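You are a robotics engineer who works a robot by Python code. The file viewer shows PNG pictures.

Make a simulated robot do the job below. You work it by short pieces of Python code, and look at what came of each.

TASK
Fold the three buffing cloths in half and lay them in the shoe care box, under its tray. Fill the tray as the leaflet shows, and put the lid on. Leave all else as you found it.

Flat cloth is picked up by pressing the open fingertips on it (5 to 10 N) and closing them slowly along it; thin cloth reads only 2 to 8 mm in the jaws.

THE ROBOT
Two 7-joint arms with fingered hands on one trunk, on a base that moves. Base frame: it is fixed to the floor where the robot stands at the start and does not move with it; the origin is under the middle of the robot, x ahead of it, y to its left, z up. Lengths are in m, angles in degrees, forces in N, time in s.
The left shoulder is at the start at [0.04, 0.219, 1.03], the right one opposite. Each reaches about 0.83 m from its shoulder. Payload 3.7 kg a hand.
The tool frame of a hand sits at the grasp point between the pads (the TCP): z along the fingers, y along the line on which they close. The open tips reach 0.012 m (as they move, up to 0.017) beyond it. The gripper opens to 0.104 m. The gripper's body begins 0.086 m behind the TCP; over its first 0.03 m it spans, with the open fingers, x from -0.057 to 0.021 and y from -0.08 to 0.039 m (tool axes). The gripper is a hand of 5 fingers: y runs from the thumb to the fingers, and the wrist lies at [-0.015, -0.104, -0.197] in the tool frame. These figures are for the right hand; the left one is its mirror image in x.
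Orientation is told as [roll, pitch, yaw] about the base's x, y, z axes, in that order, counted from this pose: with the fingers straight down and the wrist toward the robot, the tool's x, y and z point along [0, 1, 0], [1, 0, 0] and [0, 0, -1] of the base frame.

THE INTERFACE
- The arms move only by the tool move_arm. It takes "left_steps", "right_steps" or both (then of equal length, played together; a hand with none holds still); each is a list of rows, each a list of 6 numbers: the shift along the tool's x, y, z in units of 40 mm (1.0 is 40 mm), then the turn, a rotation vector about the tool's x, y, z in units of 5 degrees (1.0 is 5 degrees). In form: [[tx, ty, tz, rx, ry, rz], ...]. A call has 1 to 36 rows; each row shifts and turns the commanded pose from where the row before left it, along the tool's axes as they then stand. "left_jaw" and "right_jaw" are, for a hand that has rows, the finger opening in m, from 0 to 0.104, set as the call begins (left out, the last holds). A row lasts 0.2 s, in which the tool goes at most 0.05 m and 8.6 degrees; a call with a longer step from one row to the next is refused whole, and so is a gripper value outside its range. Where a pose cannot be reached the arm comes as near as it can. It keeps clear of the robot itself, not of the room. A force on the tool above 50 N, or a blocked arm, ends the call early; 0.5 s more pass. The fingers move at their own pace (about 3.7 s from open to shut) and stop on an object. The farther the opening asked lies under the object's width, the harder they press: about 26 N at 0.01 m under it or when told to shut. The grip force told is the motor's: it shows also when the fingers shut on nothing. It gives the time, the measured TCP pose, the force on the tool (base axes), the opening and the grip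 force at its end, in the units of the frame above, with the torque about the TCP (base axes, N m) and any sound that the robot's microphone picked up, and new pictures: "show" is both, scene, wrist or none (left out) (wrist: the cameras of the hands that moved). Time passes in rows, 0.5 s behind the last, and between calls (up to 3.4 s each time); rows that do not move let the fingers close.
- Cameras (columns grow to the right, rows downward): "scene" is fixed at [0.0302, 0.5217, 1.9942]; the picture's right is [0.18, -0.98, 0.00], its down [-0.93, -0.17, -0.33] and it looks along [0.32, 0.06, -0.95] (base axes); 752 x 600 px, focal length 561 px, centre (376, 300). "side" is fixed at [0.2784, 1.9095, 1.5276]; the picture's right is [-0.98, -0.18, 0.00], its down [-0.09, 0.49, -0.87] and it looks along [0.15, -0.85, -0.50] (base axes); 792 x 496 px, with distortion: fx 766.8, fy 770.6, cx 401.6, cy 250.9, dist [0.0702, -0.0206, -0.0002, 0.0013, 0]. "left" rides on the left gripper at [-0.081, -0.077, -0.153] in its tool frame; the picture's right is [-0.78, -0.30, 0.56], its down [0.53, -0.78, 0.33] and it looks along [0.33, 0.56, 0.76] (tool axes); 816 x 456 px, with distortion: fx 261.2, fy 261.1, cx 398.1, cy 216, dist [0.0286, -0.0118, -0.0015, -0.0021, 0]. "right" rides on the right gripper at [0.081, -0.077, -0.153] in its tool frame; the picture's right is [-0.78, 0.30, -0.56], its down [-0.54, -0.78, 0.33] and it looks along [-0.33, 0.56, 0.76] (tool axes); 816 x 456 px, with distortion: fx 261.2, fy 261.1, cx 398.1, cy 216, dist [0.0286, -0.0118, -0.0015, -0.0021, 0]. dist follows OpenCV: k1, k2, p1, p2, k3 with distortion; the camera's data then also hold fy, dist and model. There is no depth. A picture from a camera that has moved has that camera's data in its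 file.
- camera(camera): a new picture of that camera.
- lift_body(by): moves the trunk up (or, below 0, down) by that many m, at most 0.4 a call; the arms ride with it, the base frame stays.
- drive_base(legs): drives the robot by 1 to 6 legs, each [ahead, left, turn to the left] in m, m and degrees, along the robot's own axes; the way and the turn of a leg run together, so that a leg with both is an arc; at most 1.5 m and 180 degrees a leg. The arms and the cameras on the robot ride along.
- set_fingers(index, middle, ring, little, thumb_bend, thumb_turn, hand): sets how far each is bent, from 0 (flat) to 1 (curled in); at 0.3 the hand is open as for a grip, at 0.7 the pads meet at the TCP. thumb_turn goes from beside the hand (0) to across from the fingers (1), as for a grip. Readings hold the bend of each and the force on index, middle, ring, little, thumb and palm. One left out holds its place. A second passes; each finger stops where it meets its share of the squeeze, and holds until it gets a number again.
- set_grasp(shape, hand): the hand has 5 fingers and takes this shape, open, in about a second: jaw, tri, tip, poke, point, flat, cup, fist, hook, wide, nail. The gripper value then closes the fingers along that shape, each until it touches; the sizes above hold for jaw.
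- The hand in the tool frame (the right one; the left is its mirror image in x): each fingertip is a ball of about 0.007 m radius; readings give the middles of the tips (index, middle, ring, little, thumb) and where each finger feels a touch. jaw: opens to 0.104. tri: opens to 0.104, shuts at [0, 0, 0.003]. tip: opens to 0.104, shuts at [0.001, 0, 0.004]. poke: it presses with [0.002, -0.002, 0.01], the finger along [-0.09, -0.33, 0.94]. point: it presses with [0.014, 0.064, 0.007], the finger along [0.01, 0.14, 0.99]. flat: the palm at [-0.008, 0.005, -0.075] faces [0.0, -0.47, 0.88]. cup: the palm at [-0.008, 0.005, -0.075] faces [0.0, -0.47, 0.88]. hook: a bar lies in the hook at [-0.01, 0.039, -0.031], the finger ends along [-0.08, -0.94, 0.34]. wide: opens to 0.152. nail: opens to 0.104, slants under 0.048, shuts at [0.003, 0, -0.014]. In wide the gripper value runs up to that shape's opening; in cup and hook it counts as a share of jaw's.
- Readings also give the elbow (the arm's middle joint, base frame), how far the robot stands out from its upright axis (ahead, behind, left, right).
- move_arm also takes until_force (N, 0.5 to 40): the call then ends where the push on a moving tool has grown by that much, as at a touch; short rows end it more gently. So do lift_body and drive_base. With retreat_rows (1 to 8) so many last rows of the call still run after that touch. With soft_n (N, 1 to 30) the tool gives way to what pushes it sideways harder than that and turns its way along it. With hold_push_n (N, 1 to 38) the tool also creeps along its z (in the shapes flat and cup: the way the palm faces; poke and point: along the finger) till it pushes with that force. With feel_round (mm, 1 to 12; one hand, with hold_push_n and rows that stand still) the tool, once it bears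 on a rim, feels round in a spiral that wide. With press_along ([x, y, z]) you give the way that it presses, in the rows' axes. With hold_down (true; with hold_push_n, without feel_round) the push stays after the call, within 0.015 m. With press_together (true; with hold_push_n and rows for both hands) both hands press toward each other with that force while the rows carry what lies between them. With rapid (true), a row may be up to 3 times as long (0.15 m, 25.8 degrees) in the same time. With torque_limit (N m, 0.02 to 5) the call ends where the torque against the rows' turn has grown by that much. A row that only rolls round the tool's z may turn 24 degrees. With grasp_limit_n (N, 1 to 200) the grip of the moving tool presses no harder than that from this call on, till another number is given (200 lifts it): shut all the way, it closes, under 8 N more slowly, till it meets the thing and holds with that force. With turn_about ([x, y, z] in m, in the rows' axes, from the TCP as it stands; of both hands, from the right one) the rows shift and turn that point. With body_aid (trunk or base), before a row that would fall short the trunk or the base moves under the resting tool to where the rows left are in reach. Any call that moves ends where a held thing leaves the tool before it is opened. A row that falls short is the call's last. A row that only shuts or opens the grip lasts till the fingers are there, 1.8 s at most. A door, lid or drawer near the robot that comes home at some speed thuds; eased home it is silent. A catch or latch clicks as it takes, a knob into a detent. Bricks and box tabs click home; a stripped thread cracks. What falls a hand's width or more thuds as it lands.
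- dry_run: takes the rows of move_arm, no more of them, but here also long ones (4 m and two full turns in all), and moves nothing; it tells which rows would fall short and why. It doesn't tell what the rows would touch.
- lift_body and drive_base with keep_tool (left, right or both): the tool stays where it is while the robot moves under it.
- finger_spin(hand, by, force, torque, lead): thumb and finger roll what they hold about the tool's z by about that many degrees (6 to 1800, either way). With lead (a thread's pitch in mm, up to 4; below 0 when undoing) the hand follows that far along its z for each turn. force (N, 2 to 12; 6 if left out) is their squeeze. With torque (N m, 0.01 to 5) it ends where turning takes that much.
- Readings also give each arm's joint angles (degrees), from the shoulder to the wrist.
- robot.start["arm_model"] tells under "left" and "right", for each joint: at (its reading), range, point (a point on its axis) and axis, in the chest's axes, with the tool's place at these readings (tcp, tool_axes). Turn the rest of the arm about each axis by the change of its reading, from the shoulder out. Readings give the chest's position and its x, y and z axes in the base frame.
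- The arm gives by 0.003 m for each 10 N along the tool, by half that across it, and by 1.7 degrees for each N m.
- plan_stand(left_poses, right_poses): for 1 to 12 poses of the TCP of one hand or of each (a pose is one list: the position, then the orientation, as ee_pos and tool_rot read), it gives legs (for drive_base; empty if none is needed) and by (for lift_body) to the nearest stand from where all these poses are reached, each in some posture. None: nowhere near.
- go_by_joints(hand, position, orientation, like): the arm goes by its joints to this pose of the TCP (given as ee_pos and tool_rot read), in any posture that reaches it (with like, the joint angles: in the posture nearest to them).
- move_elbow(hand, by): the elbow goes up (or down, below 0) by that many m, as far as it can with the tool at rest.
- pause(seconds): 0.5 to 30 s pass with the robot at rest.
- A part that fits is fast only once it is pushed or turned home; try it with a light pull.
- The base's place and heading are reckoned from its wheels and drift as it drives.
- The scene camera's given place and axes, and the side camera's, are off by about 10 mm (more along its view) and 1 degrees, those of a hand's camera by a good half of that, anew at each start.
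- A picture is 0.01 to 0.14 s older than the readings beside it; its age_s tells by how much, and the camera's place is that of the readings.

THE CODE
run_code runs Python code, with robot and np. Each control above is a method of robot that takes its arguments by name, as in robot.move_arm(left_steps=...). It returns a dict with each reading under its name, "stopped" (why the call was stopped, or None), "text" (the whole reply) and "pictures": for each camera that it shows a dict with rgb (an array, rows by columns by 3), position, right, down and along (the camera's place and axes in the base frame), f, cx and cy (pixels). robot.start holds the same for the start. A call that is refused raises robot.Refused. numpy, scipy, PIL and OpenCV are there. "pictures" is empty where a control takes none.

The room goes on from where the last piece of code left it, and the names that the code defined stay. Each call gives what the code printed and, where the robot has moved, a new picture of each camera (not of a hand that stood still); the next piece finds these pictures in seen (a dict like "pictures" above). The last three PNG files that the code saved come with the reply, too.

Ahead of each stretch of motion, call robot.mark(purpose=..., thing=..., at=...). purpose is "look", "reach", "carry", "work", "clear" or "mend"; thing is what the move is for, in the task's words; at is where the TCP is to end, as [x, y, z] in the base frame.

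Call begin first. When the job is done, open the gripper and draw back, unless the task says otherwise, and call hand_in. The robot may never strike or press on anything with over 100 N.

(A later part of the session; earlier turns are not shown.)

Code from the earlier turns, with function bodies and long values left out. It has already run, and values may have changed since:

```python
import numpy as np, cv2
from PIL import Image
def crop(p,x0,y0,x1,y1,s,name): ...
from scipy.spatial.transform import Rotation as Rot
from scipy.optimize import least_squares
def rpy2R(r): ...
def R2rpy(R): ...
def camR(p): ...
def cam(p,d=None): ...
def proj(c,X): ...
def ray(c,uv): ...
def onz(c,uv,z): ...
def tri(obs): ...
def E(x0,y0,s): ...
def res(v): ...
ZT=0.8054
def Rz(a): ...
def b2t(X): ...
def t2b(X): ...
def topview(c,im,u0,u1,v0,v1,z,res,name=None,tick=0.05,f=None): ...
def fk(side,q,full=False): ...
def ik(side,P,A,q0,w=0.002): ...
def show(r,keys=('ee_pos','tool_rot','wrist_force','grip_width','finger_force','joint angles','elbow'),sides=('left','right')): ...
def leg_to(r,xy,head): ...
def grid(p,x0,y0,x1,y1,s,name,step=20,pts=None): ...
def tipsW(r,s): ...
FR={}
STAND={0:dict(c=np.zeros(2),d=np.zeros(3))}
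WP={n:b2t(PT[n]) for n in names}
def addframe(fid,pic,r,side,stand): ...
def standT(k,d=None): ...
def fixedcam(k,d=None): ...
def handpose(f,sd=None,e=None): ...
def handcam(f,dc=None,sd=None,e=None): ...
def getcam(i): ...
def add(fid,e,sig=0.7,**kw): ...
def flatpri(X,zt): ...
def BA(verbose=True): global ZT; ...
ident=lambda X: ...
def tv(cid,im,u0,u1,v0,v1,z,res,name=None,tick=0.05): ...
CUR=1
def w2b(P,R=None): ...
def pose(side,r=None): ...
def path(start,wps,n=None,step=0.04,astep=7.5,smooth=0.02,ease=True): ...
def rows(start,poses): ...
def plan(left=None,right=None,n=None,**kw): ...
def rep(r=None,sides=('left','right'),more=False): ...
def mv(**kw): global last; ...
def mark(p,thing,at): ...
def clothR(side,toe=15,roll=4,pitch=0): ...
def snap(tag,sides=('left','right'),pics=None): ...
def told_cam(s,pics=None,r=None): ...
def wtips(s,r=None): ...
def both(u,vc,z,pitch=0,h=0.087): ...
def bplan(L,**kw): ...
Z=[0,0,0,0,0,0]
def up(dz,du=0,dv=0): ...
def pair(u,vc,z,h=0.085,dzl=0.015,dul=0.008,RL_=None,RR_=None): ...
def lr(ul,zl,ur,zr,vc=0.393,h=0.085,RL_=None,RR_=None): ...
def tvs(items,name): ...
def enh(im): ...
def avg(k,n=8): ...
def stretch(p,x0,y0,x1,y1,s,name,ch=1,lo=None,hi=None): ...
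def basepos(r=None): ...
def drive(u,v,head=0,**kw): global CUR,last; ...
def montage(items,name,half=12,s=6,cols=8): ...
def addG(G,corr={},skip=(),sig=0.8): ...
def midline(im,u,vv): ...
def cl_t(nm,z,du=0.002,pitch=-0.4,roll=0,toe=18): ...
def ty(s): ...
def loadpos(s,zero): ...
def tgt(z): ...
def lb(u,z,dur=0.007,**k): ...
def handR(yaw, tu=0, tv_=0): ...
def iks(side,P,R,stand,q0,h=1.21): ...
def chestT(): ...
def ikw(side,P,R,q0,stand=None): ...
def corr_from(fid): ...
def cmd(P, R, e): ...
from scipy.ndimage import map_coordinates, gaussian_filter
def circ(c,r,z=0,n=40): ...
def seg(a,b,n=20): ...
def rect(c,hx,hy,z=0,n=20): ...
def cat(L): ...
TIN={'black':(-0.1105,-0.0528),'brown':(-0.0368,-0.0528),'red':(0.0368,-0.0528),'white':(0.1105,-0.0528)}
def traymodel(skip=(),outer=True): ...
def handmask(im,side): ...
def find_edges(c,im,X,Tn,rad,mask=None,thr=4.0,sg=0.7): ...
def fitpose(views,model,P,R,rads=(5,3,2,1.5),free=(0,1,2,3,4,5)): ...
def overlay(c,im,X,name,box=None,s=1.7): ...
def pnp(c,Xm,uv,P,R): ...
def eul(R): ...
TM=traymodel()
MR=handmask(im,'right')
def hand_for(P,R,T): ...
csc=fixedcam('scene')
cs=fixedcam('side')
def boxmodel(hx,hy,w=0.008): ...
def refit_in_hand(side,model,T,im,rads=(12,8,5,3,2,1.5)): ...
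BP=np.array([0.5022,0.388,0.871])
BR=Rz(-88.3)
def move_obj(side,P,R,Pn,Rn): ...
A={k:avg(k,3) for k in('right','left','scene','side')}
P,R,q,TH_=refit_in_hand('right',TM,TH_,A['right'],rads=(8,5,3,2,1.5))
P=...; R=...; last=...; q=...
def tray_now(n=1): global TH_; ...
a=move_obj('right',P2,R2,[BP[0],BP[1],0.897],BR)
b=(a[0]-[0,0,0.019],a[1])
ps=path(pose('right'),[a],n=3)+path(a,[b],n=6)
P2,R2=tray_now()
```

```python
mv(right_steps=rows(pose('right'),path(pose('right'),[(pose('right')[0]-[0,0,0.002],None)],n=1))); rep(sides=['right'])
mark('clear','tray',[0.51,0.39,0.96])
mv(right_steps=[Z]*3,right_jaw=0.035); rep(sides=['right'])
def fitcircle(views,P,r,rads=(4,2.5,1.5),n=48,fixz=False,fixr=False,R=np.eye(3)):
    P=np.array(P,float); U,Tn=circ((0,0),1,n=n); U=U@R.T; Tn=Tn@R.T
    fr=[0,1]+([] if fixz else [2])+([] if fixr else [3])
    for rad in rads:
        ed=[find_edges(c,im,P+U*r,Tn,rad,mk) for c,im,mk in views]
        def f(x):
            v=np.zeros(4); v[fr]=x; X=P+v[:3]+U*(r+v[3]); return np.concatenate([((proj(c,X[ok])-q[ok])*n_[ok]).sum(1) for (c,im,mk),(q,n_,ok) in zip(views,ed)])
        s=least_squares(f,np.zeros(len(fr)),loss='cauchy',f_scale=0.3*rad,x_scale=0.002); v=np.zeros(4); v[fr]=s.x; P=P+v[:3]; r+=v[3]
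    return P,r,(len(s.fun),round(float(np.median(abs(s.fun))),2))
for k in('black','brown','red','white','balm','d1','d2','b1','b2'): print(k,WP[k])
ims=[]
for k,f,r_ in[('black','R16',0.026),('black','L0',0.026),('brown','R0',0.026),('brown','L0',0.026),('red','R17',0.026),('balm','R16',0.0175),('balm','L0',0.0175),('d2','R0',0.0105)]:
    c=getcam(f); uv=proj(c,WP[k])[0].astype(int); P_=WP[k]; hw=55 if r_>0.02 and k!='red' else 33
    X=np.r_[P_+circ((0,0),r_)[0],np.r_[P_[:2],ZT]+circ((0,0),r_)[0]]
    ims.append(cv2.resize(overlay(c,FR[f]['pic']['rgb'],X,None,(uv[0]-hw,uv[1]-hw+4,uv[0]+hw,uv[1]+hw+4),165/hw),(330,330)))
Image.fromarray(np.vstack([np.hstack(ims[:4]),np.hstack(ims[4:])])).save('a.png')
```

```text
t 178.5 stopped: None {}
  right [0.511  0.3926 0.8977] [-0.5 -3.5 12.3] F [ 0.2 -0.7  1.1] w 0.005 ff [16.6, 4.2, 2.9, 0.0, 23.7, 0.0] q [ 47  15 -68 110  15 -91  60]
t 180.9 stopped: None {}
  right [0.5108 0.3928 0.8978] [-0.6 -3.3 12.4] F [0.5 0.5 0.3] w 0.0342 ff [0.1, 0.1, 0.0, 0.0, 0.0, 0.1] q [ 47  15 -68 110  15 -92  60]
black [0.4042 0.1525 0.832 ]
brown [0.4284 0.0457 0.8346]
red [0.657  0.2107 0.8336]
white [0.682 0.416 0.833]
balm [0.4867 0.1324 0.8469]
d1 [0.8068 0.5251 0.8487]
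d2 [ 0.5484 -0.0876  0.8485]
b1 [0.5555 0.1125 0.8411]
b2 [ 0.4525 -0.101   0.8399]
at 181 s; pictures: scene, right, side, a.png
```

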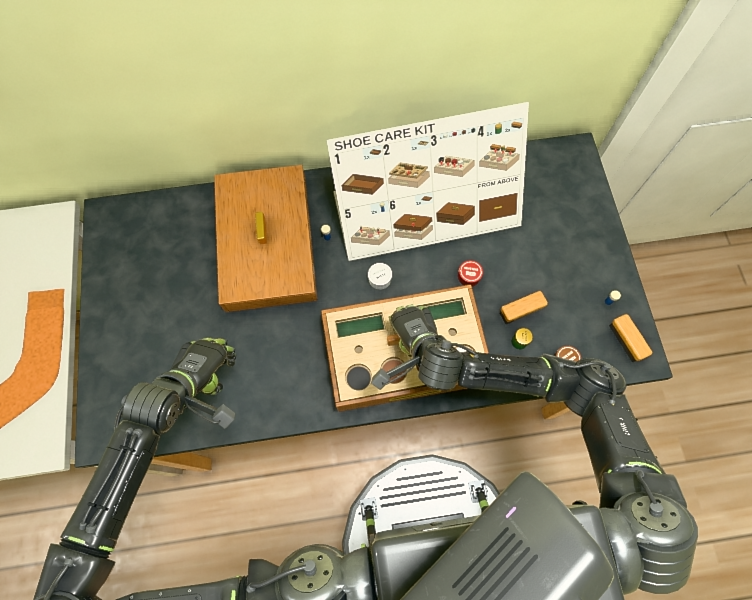

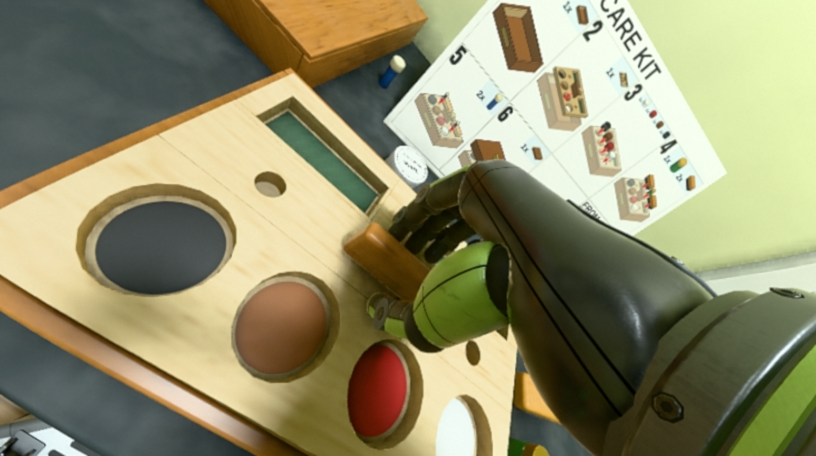

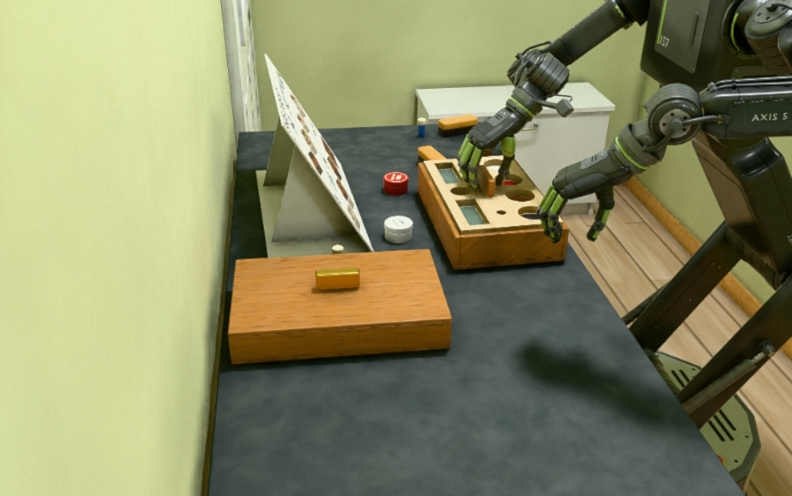

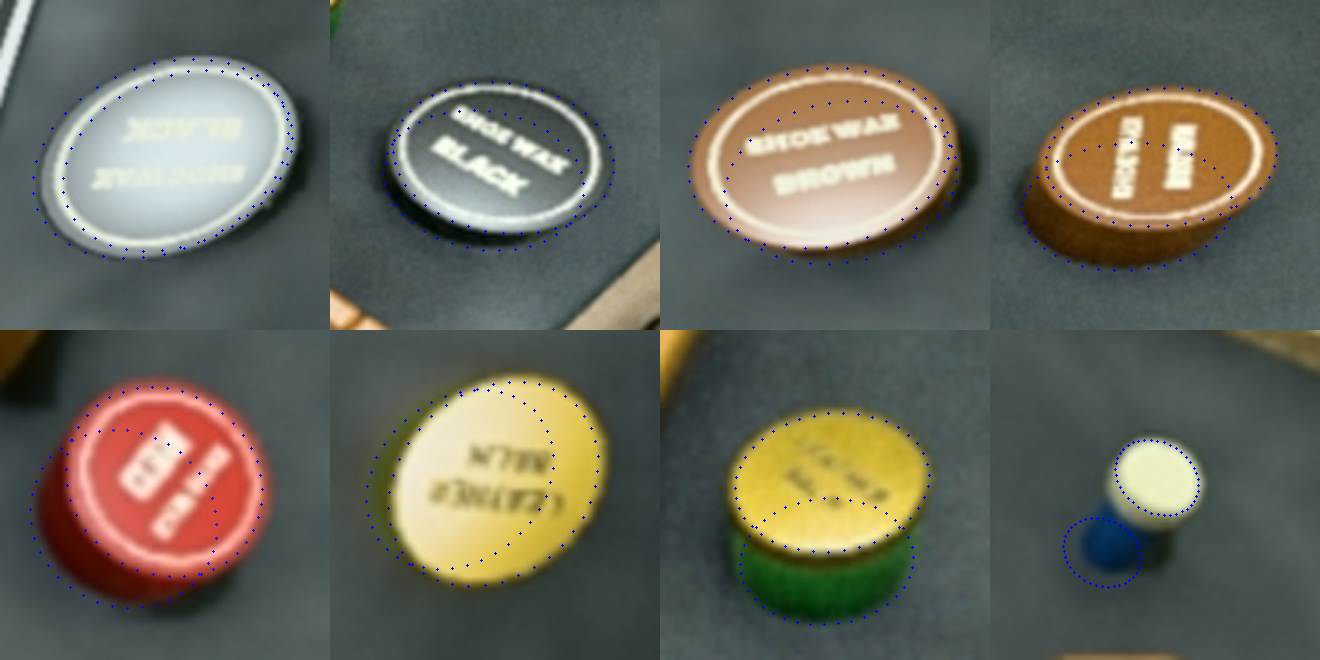

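```python
STAND[CUR]['d']=STAND[CUR]['d']+[-0.004,0.0013,0]
TP=np.array([0.5023,0.3881,0.8797]); TR=Rz(-87.7)
def tw(xy,z=0): return TP+TR@np.r_[xy,z]
RT45=handR(-45)
def dry(pl,pr=True):
    t=robot.dry_run(**pl)['text']; ok=t.startswith('every row')
    if not ok or pr: print(t.split('\n')[0][:300])
    return ok
P_,_=pose('right')
W=[(P_+[0,0,0.06],None),([0.43,0.19,0.955],handR(-35)),([0.404,0.1525,0.885],RT45)]
pl=plan(right=W)
dry(plan(right=W+[([0.404,0.1525,0.83],RT45),([0.404,0.1525,0.94],RT45),(tw(TIN['black'],0.06),handR(-10))]))
for k in('brown','red','white'):
    q,e,ea,pts=ikw('right',tw(TIN[k],0.02),RT45,last['right_joint angles']); print(k,q.round(),round(e,4),pts[3])
if dry(pl):
    mark('reach','black shoe wax tin',[0.404,0.1525,0.829]); mv(**pl,right_jaw=0.068); rep(sides=['right'])
```

```text
every row is in reach
brown [  14.  -20.  -48.  100.  -46. -112.   72.] 0.0161 [0.1816 0.267  0.9295]
red [  10.  -20.  -39.  109.  -52. -112.   58.] 0.0052 [0.1633 0.2647 0.9238]
white [  78.   21. -101.  117.   50. -112.  141.] 0.0 [0.395  0.0499 1.1419]
every row is in reach
t 183.8 stopped: None {}
  right [0.4045 0.1519 0.883 ] [  0.1  -0.2 -45.1] F [ 0.3 -0.1 -0.1] w 0.0685 ff [0.1, 0.0, 0.1, 0.0, 0.0, 0.0] q [  69   47 -100  136   35 -110  134]
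at 184 s; pictures: scene, right, side
```

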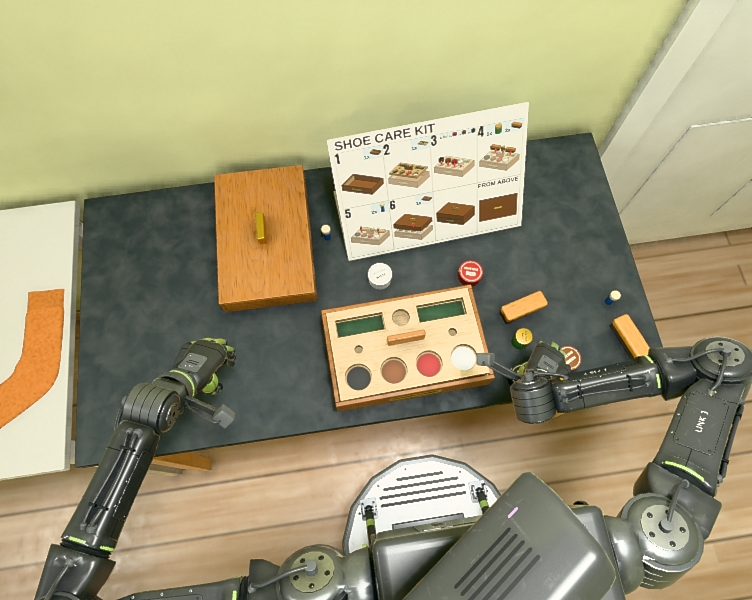

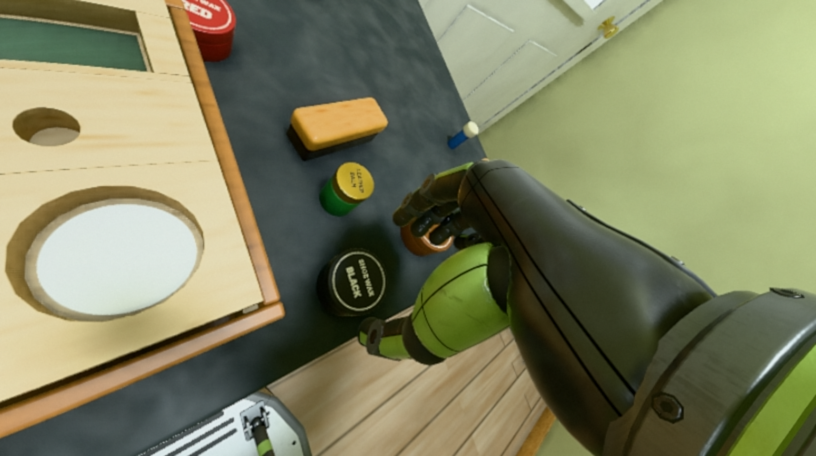

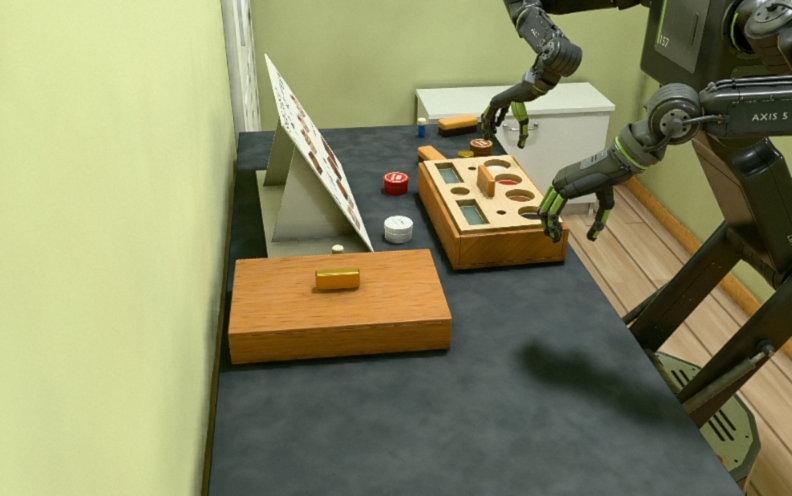

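```python
A={k:avg(k,3) for k in('right','scene','side')}
TP,TR,q=fitpose([(csc,A['scene']['rgb'],None),(cs,A['side']['rgb'],None)],TM,TP,TR,rads=(2,1.5,1.5),free=(0,1,2,5)); print('tray',TP,eul(TR),q)
c=told_cam('right',A); im=A['right']['rgb']
P,R,q=fitpose([(c,im,MR)],traymodel(outer=False),TP,TR,rads=(10,6,3,2,1.5)); print('tray by hand',P,eul(R),q, 'white pocket err',P+R@np.r_[TIN['white'],0]-tw(TIN['white']))
def ridge_fit(c,im,P,r=0.0228,mask=None,rads=(8,4,2.5,1.5),fixz=True,fixr=False,R=np.eye(3),n=60,sign=1):
    # bright printed ring on a tin's lid
    P=np.array(P,float); U,Tn=circ((0,0),1,n=n); U=U@R.T; Tn=Tn@R.T; g=sign*gaussian_filter(im.astype(float)[...,1:].mean(2),0.6)
    fr=[0,1]+([] if fixz else [2])+([] if fixr else [3])
    for rad in rads:
        X=P+U*r; uv=proj(c,X); t=proj(c,X+Tn*1e-4)-uv; t/=np.linalg.norm(t,axis=1)[:,None]; nn=np.c_[-t[:,1],t[:,0]]
        s=np.arange(-rad-2,rad+2.01,0.2); pts=uv[:,None]+s[None,:,None]*nn[:,None]; pr=map_coordinates(g,[pts[...,1],pts[...,0]],order=1,mode='nearest')
        d=pr[:,10:-10]-np.maximum(pr[:,:-20],pr[:,20:]); i=d.argmax(1); ok=(d.max(1)>4)&(i>0)&(i<d.shape[1]-1)
        if mask is not None: ok&=mask[np.clip(uv[:,1].astype(int),0,455),np.clip(uv[:,0].astype(int),0,815)]
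        qq=uv+s[10:-10][i][:,None]*nn
        def f(x):
            v=np.zeros(4); v[fr]=x; return ((proj(c,P+v[:3]+U*(r+v[3]))-qq)*nn).sum(1)[ok]
        so=least_squares(f,np.zeros(len(fr)),loss='cauchy',f_scale=0.25*rad,x_scale=0.002); v=np.zeros(4); v[fr]=so.x; P=P+v[:3]; r+=v[3]
    return P,r,(int(ok.sum()),round(float(np.median(abs(so.fun))),2))
ZTIN=0.8335
P0_=onz(c,(358,281),ZTIN); Pk,rk,q=ridge_fit(c,im,P0_); print('black',Pk,rk,q,WP['black'])
for f,k in(('R0','brown'),('R16','black'),('R17','red'),('L0','brown')): print(f,k,ridge_fit(getcam(f),FR[f]['pic']['rgb'],np.r_[WP[k][:2],ZTIN],rads=(3,2,1.5)))
overlay(c,im,Pk+circ((0,0),rk)[0],'a.png',(300,230,420,350),5)
def leanR(yaw,lean): return handR(yaw)@Rot.from_euler('y',lean,degrees=True).as_matrix()
print(leanR(-45,10)[:,2])
for k,yaw,lean in[('brown',-40,0),('brown',-40,10),('brown',-35,0),('red',-28,0),('white',-20,0),('black',0,0)]:
    for dz in(0,0.02):
        for zz in(0.015,0.045):
            q,e,ea,pts=ikw('right',tw(TIN[k],zz-dz),leanR(yaw,lean),[70,10,-95,105,30,-105,125]); print(k,yaw,lean,dz,zz,q.round(),round(e,4),round(ea,1))
```

```text
tray [0.5022 0.3883 0.8795] [  0.    0.  -87.7] (829, 0.25)
tray by hand [0.5008 0.3862 0.8794] [ -1.5  -0.9 -88.1] (73, 0.27) white pocket err [-0.0021 -0.0017  0.0031]
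black [0.4041 0.152  0.8335] 0.02272413469720215 (60, 0.09) [0.4042 0.1525 0.832 ]
R0 brown (array([0.4293, 0.0451, 0.8335]), np.float64(0.022768954226662554), (60, 0.11))
R16 black (array([0.4059, 0.1528, 0.8335]), np.float64(0.022579753656461175), (60, 0.09))
R17 red (array([0.6578, 0.2122, 0.8335]), np.float64(0.022907941610897674), (60, 0.11))
L0 brown (array([0.429 , 0.0454, 0.8335]), np.float64(0.0227969670624593), (60, 0.1))
[ 0.1228  0.1228 -0.9848]
brown -40 0 0 0.015 [  76.   -5. -100.   95.   52. -112.  140.] 0.0 0.0
brown -40 0 0 0.045 [  82.   -5. -100.   97.   59. -112.  141.] 0.0 0.0
brown -40 0 0.02 0.015 [  72.   -5. -100.   94.   48. -112.  138.] 0.0 0.0
brown -40 0 0.02 0.045 [  78.   -5. -100.   96.   55. -112.  140.] 0.0 0.0
brown -40 10 0 0.015 [  72.   -1.  -98.  103.   42. -112.  145.] 0.0 0.0
brown -40 10 0 0.045 [  78.   -1.  -98.  106.   49. -112.  147.] 0.0 0.0
brown -40 10 0.02 0.015 [  67.   -0.  -98.  102.   36. -112.  142.] 0.0 0.0
brown -40 10 0.02 0.045 [  74.   -1.  -99.  104.   44. -112.  146.] 0.0 0.0
brown -35 0 0 0.015 [  75.   -4.  -99.   98.   48. -112.  134.] 0.0 0.0
brown -35 0 0 0.045 [  81.   -4.  -98.  100.   55. -112.  136.] 0.0 0.0
brown -35 0 0.02 0.015 [  70.   -3.  -98.   96.   43. -112.  133.] 0.0 0.0
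brown -35 0 0.02 0.045 [  77.   -4.  -99.   98.   50. -112.  135.] 0.0 0.0
red -28 0 0 0.015 [  70.   12.  -95.  113.   39. -112.  124.] 0.0 0.0
red -28 0 0 0.045 [  77.   12.  -96.  115.   46. -112.  127.] 0.0 0.0
red -28 0 0.02 0.015 [  68.   12.  -96.  112.   36. -111.  124.] 0.0 0.0
red -28 0 0.02 0.045 [  73.   12.  -96.  114.   41. -112.  125.] 0.0 0.0
white -20 0 0 0.015 [  73.   29.  -98.  125.   35. -103.  115.] 0.0 0.0
white -20 0 0 0.045 [  75.   29.  -94.  127.   39. -106.  114.] 0.0 0.0
white -20 0 0.02 0.015 [  71.   29. -100.  123.   32. -101.  116.] 0.0 0.0
white -20 0 0.02 0.045 [  73.   29.  -97.  126.   36. -104.  115.] 0.0 0.0
black 0 0 0 0.015 [ 73.  -6. -98.  98.  36. -96. 104.] 0.0 0.0
black 0 0 0 0.045 [ 75.  -6. -94.  99.  39. -99. 103.] 0.0 0.0
black 0 0 0.02 0.015 [  71.   -6. -100.   96.   34.  -94.  105.] 0.0 0.0
black 0 0 0.02 0.045 [ 73.  -6. -97.  98.  37. -97. 104.] 0.0 0.0
at 184 s; pictures: a.png
```

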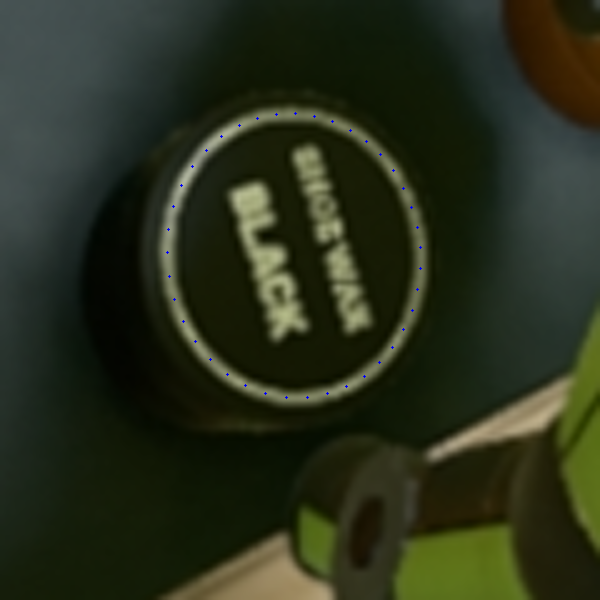

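```python
RR_=0.02275
def grab(side,Pobj,Rh,zt,width,limit=10,xoff=0.002,via=None):
    sg=1 if side=='right' else -1
    g=np.r_[Pobj[:2],zt]+Rh@[sg*xoff,0,0]
    W=([] if via is None else via)+[(g,Rh)]
    mv(**plan(**{side:W},step=0.02,smooth=0.008))
    mv(**{side+'_steps':[Z]*2,side+'_jaw':width},grasp_limit_n=limit); rep(sides=[side],more=True)
    Ph,Rh=pose(side); return Rh.T@(np.array(Pobj)-Ph),Rh.T
def held_tin(side,T,n=2,rads=(6,3,2,1.5)):
    p=avg(side,n); c=told_cam(side,{side:p}); Ph,Rh=pose(side); P=Ph+Rh@T[0]; R=Rh@T[1]
    mk=TMASK[side]; U,Tn=circ((0,0),RR_,n=72); g=gaussian_filter(p['rgbf'][...,1:].mean(2),0.6)
    for rad in rads:
        X=P+U@R.T; uv=proj(c,X); t=proj(c,X+Tn@R.T*1e-4)-uv; t/=np.linalg.norm(t,axis=1)[:,None]; nn=np.c_[-t[:,1],t[:,0]]
        s=np.arange(-rad-2.6,rad+2.61,0.2); pts=uv[:,None]+s[None,:,None]*nn[:,None]; pr=map_coordinates(g,[pts[...,1],pts[...,0]],order=1,mode='nearest')
        d=pr[:,13:-13]-np.maximum(pr[:,:-26],pr[:,26:]); i=d.argmax(1); ok=(d.max(1)>6)&(i>0)&(i<d.shape[1]-1); qq=uv+s[13:-13][i][:,None]*nn
        Pp=Ph+Rh@T[0]
        def f(v):
            Rn=Rot.from_rotvec(R@np.r_[v[3:],0]).as_matrix()@R
            return np.r_[((proj(c,P+v[:3]+U@Rn.T)-qq)*nn).sum(1)[ok],((P+v[:3]-Pp)@Rh[:,2])/0.002*0.3]
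        so=least_squares(f,np.zeros(5),loss='cauchy',f_scale=0.2*rad,x_scale=[.002]*3+[.05]*2); v=so.x; P=P+v[:3]; R=Rot.from_rotvec(R@np.r_[v[3:],0]).as_matrix()@R
    return P,R,(int(ok.sum()),round(float(np.median(abs(so.fun))),2)),c,p
TMASK={'right':None,'left':None}
Tt=grab('right',Pk,RT45,0.831,0.040)
mark('carry','black shoe wax tin',tw(TIN['black'],0.015))
Rp=handR(-5); P_,_=pose('right')
hov=tw(TIN['black'],0.032+0.012)-Rp@Tt[0]
pl=plan(right=[(P_+[0,0,0.07],None),(np.r_[P_[:2]+[0.005,0.05],0.945],handR(-38)),(hov+[-0.005,-0.04,0.022],Rp),(hov,Rp)],smooth=0.025)
if dry(pl):
    mv(**pl); rep(sides=['right'],more=True)
    P,R,q,c,p=held_tin('right',Tt); print('tin',P,R[:,2],q,'expected',pose('right')[0]+pose('right')[1]@Tt[0])
    Pt,Rt,q=fitpose([(c,p['rgb'],MR)],traymodel(skip=('black',)),TP,TR,rads=(8,5,3,2,1.5)); print('tray',Pt,eul(Rt),q,'pocket',Pt+Rt@np.r_[TIN['black'],0])
    overlay(c,p['rgb'],np.r_[P+circ((0,0),RR_)[0]@R.T,Pt+TM[0]@Rt.T],'a.png',(220,120,560,400),3.5)
```

```text
t 186.4 stopped: None {}
  right [0.4052 0.1531 0.831 ] [ -0.4   0.3 -45. ] F [ 0.4 -0.   0.4] w 0.046 ff [6.0, 3.2, 0.0, 0.0, 9.2, 0.0] q [  63   46 -103  130   28 -105  134]
     tips [[0.0056, 0.031, 0.004], [-0.0104, 0.0304, 0.0038], [-0.0284, 0.0244, 0.0012], [-0.042, 0.0251, -0.012], [-0.0005, -0.0307, 0.0028]] T [0.01, 0.08, -0.02] grip 9.7
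every row is in reach
t 189.3 stopped: None {}
  right [0.445  0.4987 0.9224] [ 0.1 -0.2 -4.8] F [ 0.   0.4 -0.5] w 0.0451 ff [5.8, 3.0, 0.0, 0.0, 8.6, 0.0] q [  76   -7  -96   98   41 -101  108]
     tips [[0.0056, 0.031, 0.004], [-0.0106, 0.0292, 0.004], [-0.0284, 0.0244, 0.0012], [-0.042, 0.0251, -0.012], [-0.0005, -0.0307, 0.0028]] T [-0.06, 0.0, -0.03] grip 10.0
tin [0.4463 0.4989 0.9238] [0.0121 0.0061 0.9999] (67, 0.1) expected [0.4448 0.497  0.9249]
tray [0.5013 0.3891 0.8802] [ -0.2   0.2 -87.6] (86, 0.03) pocket [0.444  0.4973 0.8809]
at 189 s; pictures: scene, right, side, a.png
```

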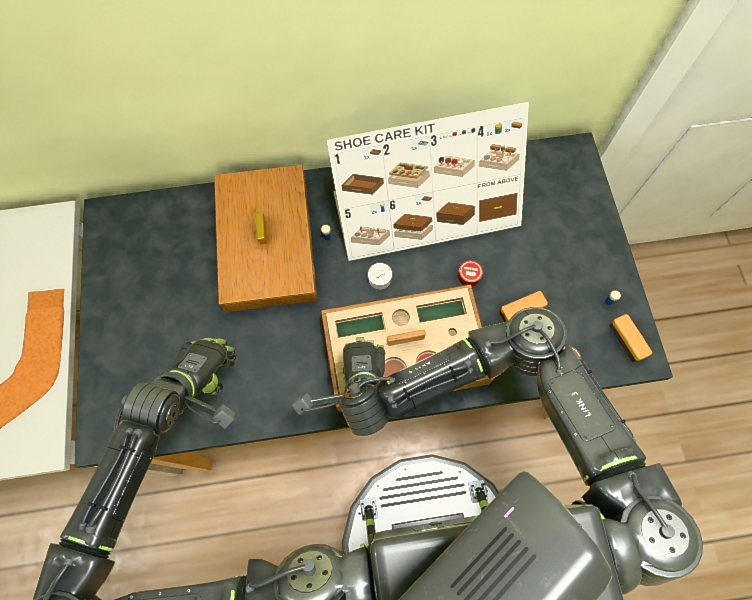

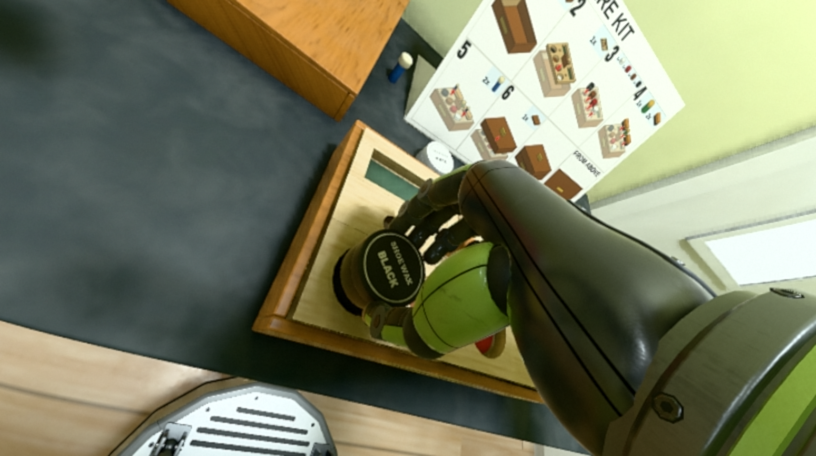

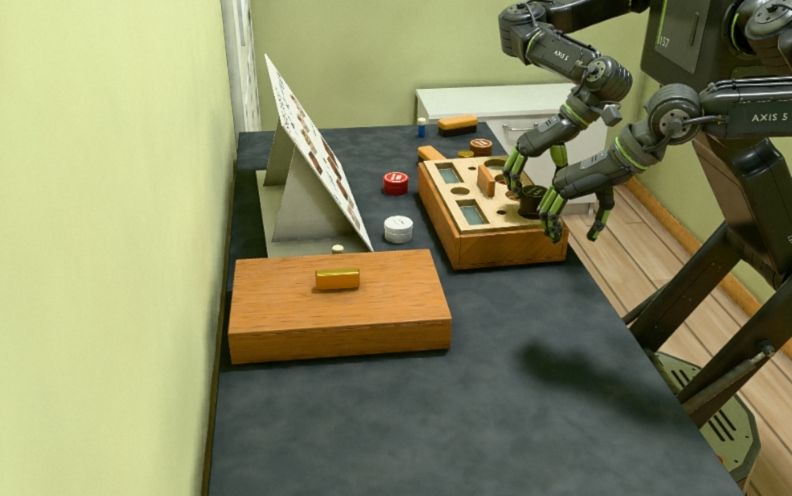

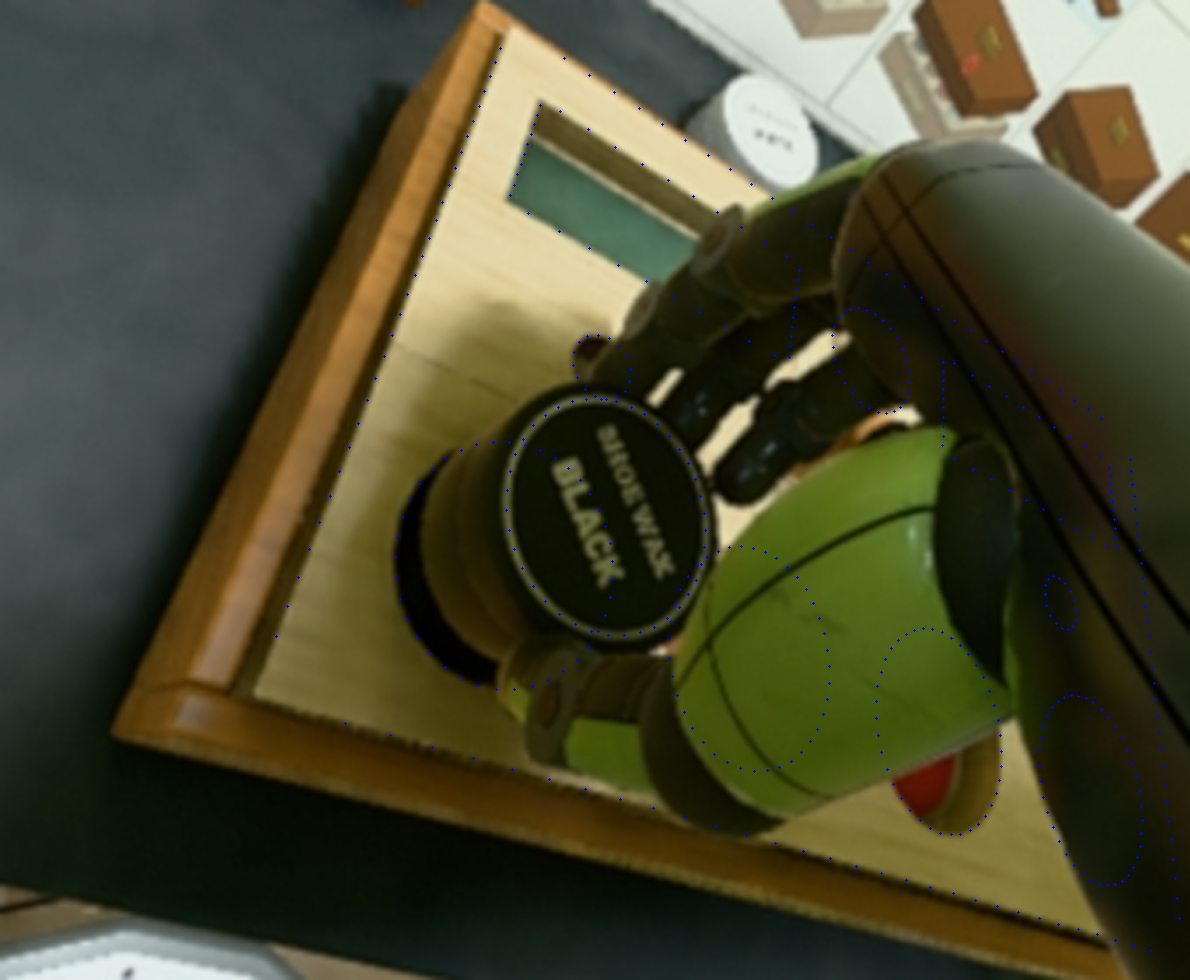

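```python
import inspect
rep()
```

```text
t 189.3 stopped: None {}
  left [0.4689 0.7483 0.9789] [ -0.3  -0.  -24. ] F [-0.  -0.1  0.5] w 0.0329 ff [0.1, 0.0, 0.0, 0.1, 0.0, 0.0] q [ 48  93 -56 116  89 -45   0]
  right [0.445  0.4987 0.9224] [ 0.1 -0.2 -4.8] F [ 0.   0.4 -0.5] w 0.0451 ff [5.8, 3.0, 0.0, 0.0, 8.6, 0.0] q [  76   -7  -96   98   41 -101  108]
at 189 s; pictures: none, as the robot has not moved
```

```python
Ph,Rh=pose('right')
g=Ph+[-0.0021,-0.0016,0]
mark('carry','black polish tin',np.r_[g[:2],0.894])
mv(**plan(right=[(g+[0,0,-0.004],Rh),(np.r_[g[:2],0.889],Rh)],step=0.005,smooth=0.001),until_force=2.5); rep(sides=['right'],more=True)
```

```text
t 191.6 stopped: stopped in row 9 (right hand): the force on the tool changed by as much as was asked; the commanded pose now lies on the row's line, as far along as the tool got {}
  right [0.4427 0.4975 0.8948] [ 0.2 -0.3 -4.9] F [ 0.5  0.7 -0.2] w 0.0451 ff [6.0, 3.2, 0.0, 0.0, 8.8, 0.0] q [  70   -6  -95   97   34 -102  106]
     tips [[0.0056, 0.031, 0.004], [-0.0106, 0.0292, 0.004], [-0.0284, 0.0244, 0.0012], [-0.042, 0.0251, -0.012], [-0.0005, -0.0307, 0.0028]] T [-0.08, 0.0, -0.05] grip 10.3
at 192 s; pictures: scene, right, side
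```

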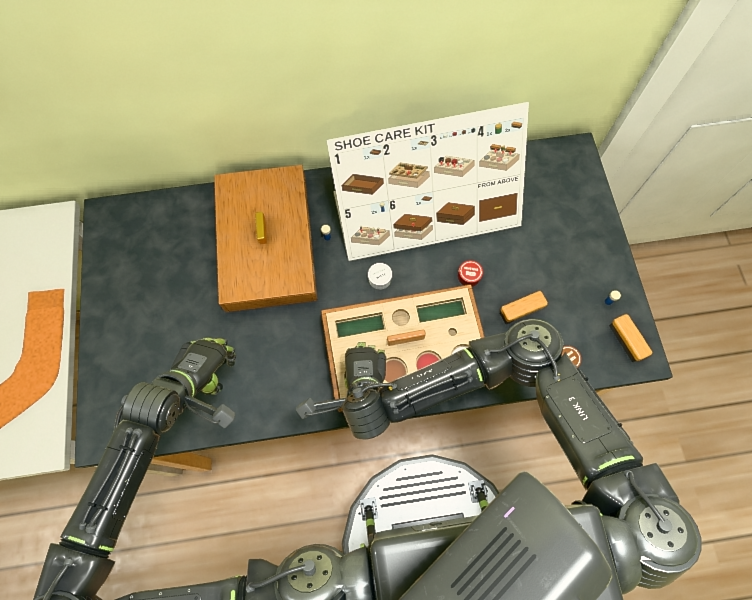

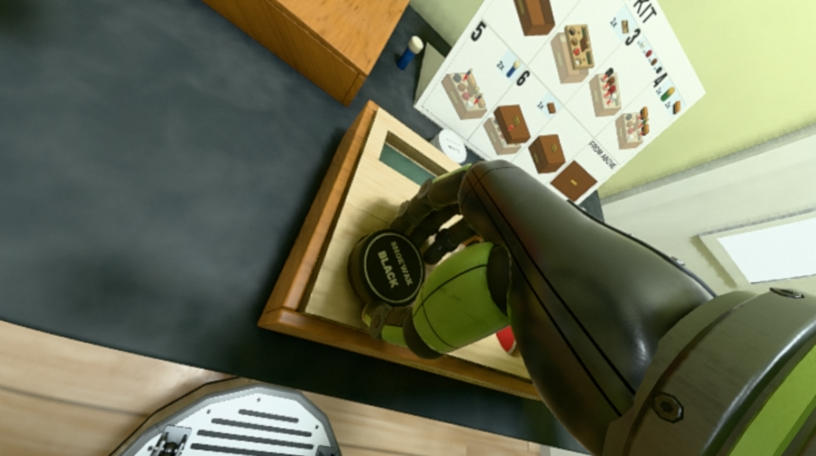

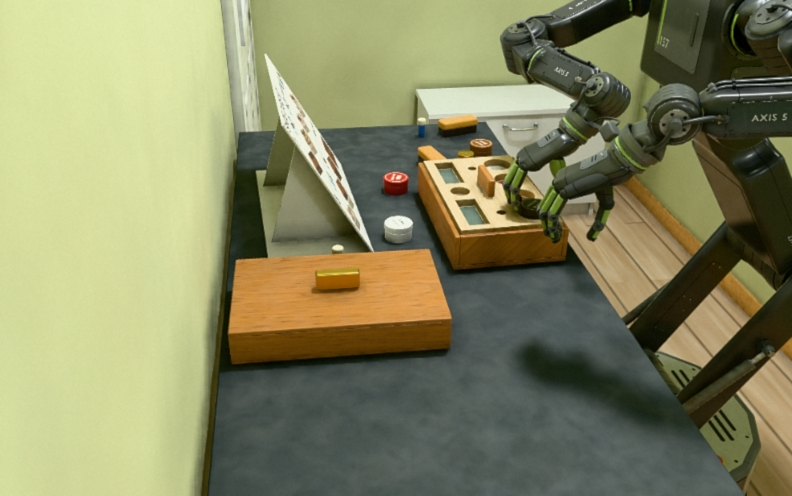

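```python
P,R,q,c,p=held_tin('right',Tt); print(P,eul(R),q)
Pt,Rt,qq=fitpose([(c,p['rgb'],MR)],traymodel(skip=('black','brown','red','white')),TP,TR,rads=(6,4,2.5,1.5)); print(Pt,eul(Rt),qq, Pt+Rt@np.r_[TIN['black'],0])
for nm,yaw in (('brown',-40),('brown',-30),('brown',-20),('brown',-5),('red',-28),('red',-15),('white',-20),('white',0)):
    q,e,ea,_=ikw('right',tw(TIN[nm],0.015),handR(yaw),last['right_joint angles']); print(nm,yaw,np.round(q),round(e,4),round(ea,2))
```

```text
[0.4439 0.4974 0.8963] [ 0.3  0.2 40.1] (72, 0.09)
[0.5019 0.3888 0.8786] [ -0.    0.6 -87.6] (70, 0.07) [0.4445 0.497  0.8797]
brown -40 [  77.   -5. -100.   96.   53. -112.  140.] 0.0 0.0
brown -30 [  73.   -2.  -97.  101.   44. -112.  129.] 0.0 0.0
brown -20 [  68.    2.  -93.  105.   35. -111.  116.] 0.0 0.0
brown -5 [  70.    7.  -96.  110.   34. -101.  106.] 0.0 0.0
red -28 [  71.   13.  -95.  114.   39. -112.  124.] 0.0 0.0
red -15 [  69.   17.  -95.  118.   34. -106.  112.] 0.0 0.0
white -20 [  69.   30.  -94.  125.   33. -104.  113.] 0.0 0.0
white 0 [ 73.  37. -99. 129.  30. -88.  97.] 0.0 0.0
at 192 s; pictures: none, as the robot has not moved
```

```python
Ph,Rh=pose('right')
mark('clear','black polish tin',Ph+[0,0,0.05])
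mv(right_steps=[Z]*2,right_jaw=0.060); rep(sides=['right'])
Pb=np.array([0.429,0.0453,ZTIN]); Rg=handR(-30)
mark('reach','brown polish tin',np.r_[Pb[:2],0.831])
pl=plan(right=[(Ph+[0,0,0.03],Rh),(Ph+[0,-0.02,0.06],Rh),(np.array([0.43,0.10,0.955]),Rg),(np.r_[Pb[:2],0.93],Rg),(np.r_[Pb[:2],0.885],Rg)],step=0.04,smooth=0.015)
if dry(pl):
    mv(**pl,right_jaw=0.068); rep(sides=['right'])
    p=avg('right',2); c=told_cam('right',{'right':p})
    Pk,rk,qq=ridge_fit(c,p['rgbf'],Pb,r=RR_,fixr=True,mask=MR); print(Pk,rk,qq)
    overlay(c,p['rgb'],Pk+circ((0,0),RR_,n=24)[0],'o.png',box=(250,130,560,380),s=3)
```

```text
t 192.8 stopped: None {}
  right [0.4429 0.4969 0.8947] [ 0.2 -0.3 -4.9] F [0.3 0.3 0. ] w 0.0603 ff [0.0, 0.1, 0.0, 0.1, 0.0, 0.0] q [  70   -6  -95   97   34 -102  106]
every row is in reach
t 196.3 stopped: None {}
  right [0.4275 0.0445 0.8845] [  0.    0.1 -30.2] F [0.1 0.2 0.1] w 0.0687 ff [0.0, 0.0, 0.1, 0.0, 0.0, 0.0] q [  84   75 -114  135   28  -78  106]
[0.4281 0.0453 0.8335] 0.02275 (34, 0.1)
at 196 s; pictures: scene, right, side, o.png
```

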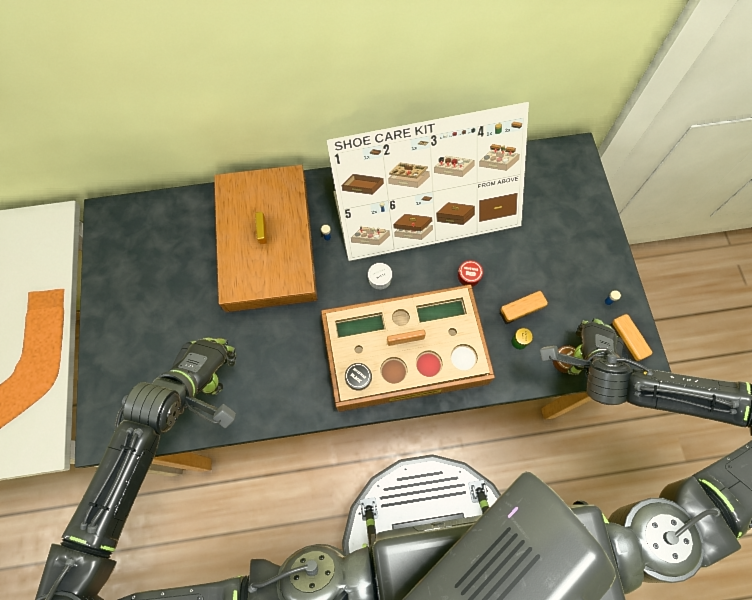

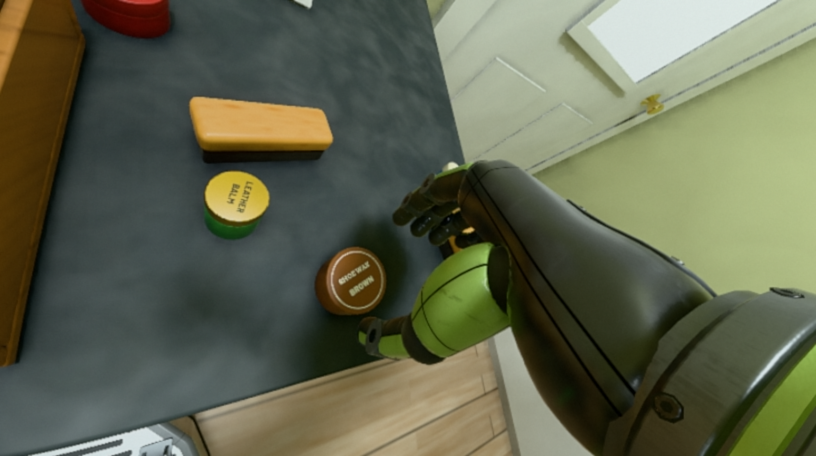

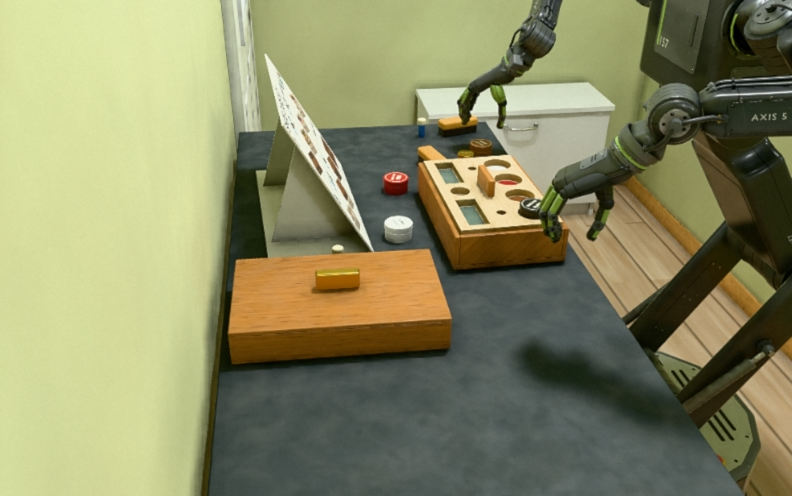

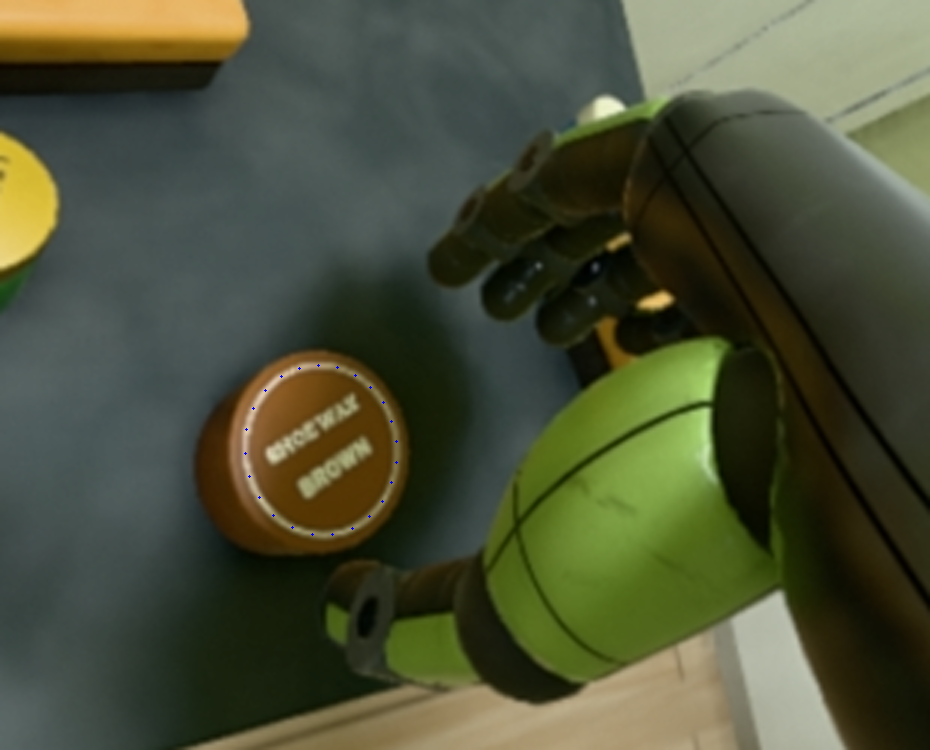

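```python
VIEWS={'brown_hover':(c,p)}
Tt=grab('right',Pk,Rg,0.831,0.040)
Ph,Rh=pose('right')
Rp=handR(-40); tgt=tw(TIN['brown'],0); hov=np.r_[tgt[:2],0.9225]-np.r_[(Rp@Tt[0])[:2],0]
mark('carry','brown polish tin',np.r_[hov[:2],0.895])
pl=plan(right=[(Ph+[0,0,0.05],Rh),(np.array([0.432,0.14,0.945]),None),(hov+[0,-0.02,0.028],Rp),(hov+[0,0,0.018],Rp),(hov,Rp)],step=0.04,smooth=0.012)
if last['right_grip_width']>0.04 and dry(pl):
    mv(**pl); rep(sides=['right'],more=True)
    P,R,q,c,p=held_tin('right',Tt); print(P,eul(R),q)
    Pt,Rt,qq=fitpose([(c,p['rgb'],MR)],traymodel(skip=('black','brown','red','white')),TP,TR,rads=(6,4,2.5,1.5)); print(Pt,eul(Rt),qq, Pt+Rt@np.r_[TIN['brown'],0])
    overlay(c,p['rgb'],np.vstack([P+circ((0,0),RR_,n=24)[0]@R.T,Pt+TM[0]@Rt.T]),'o.png',box=(150,60,620,420),s=2.2)
```

```text
t 198.9 stopped: None {}
  right [0.4289 0.047  0.8312] [  0.1   0.  -30.3] F [0.4 0.5 0.2] w 0.0474 ff [5.3, 3.1, 0.0, 0.0, 8.4, 0.0] q [  77   69 -119  129   20  -74  114]
     tips [[0.0057, 0.0323, 0.0041], [-0.0115, 0.0322, 0.004], [-0.0272, 0.0259, 0.001], [-0.0428, 0.0272, -0.0126], [0.0, -0.03, 0.0033]] T [-0.06, 0.04, -0.05] grip 10.1
every row is in reach
t 202.2 stopped: None {}
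  right [0.4481 0.4255 0.9215] [  0.1   0.  -39.6] F [ 0.2  0.5 -0.8] w 0.0463 ff [5.8, 2.9, 0.0, 0.1, 8.2, 0.0] q [  82   -5 -100   98   58 -112  141]
     tips [[0.0057, 0.0323, 0.0041], [-0.0113, 0.0303, 0.0035], [-0.0282, 0.0252, 0.0008], [-0.0427, 0.0268, -0.0127], [0.0, -0.03, 0.0033]] T [-0.05, -0.01, -0.03] grip 10.0
[0.4491 0.4227 0.9223] [-0.   0.7 -9.3] (68, 0.1)
[0.5012 0.3879 0.8796] [ -0.1  -0.1 -87.6] (186, 0.23) [0.4469 0.4224 0.8797]
at 202 s; pictures: scene, right, side, o.png
```

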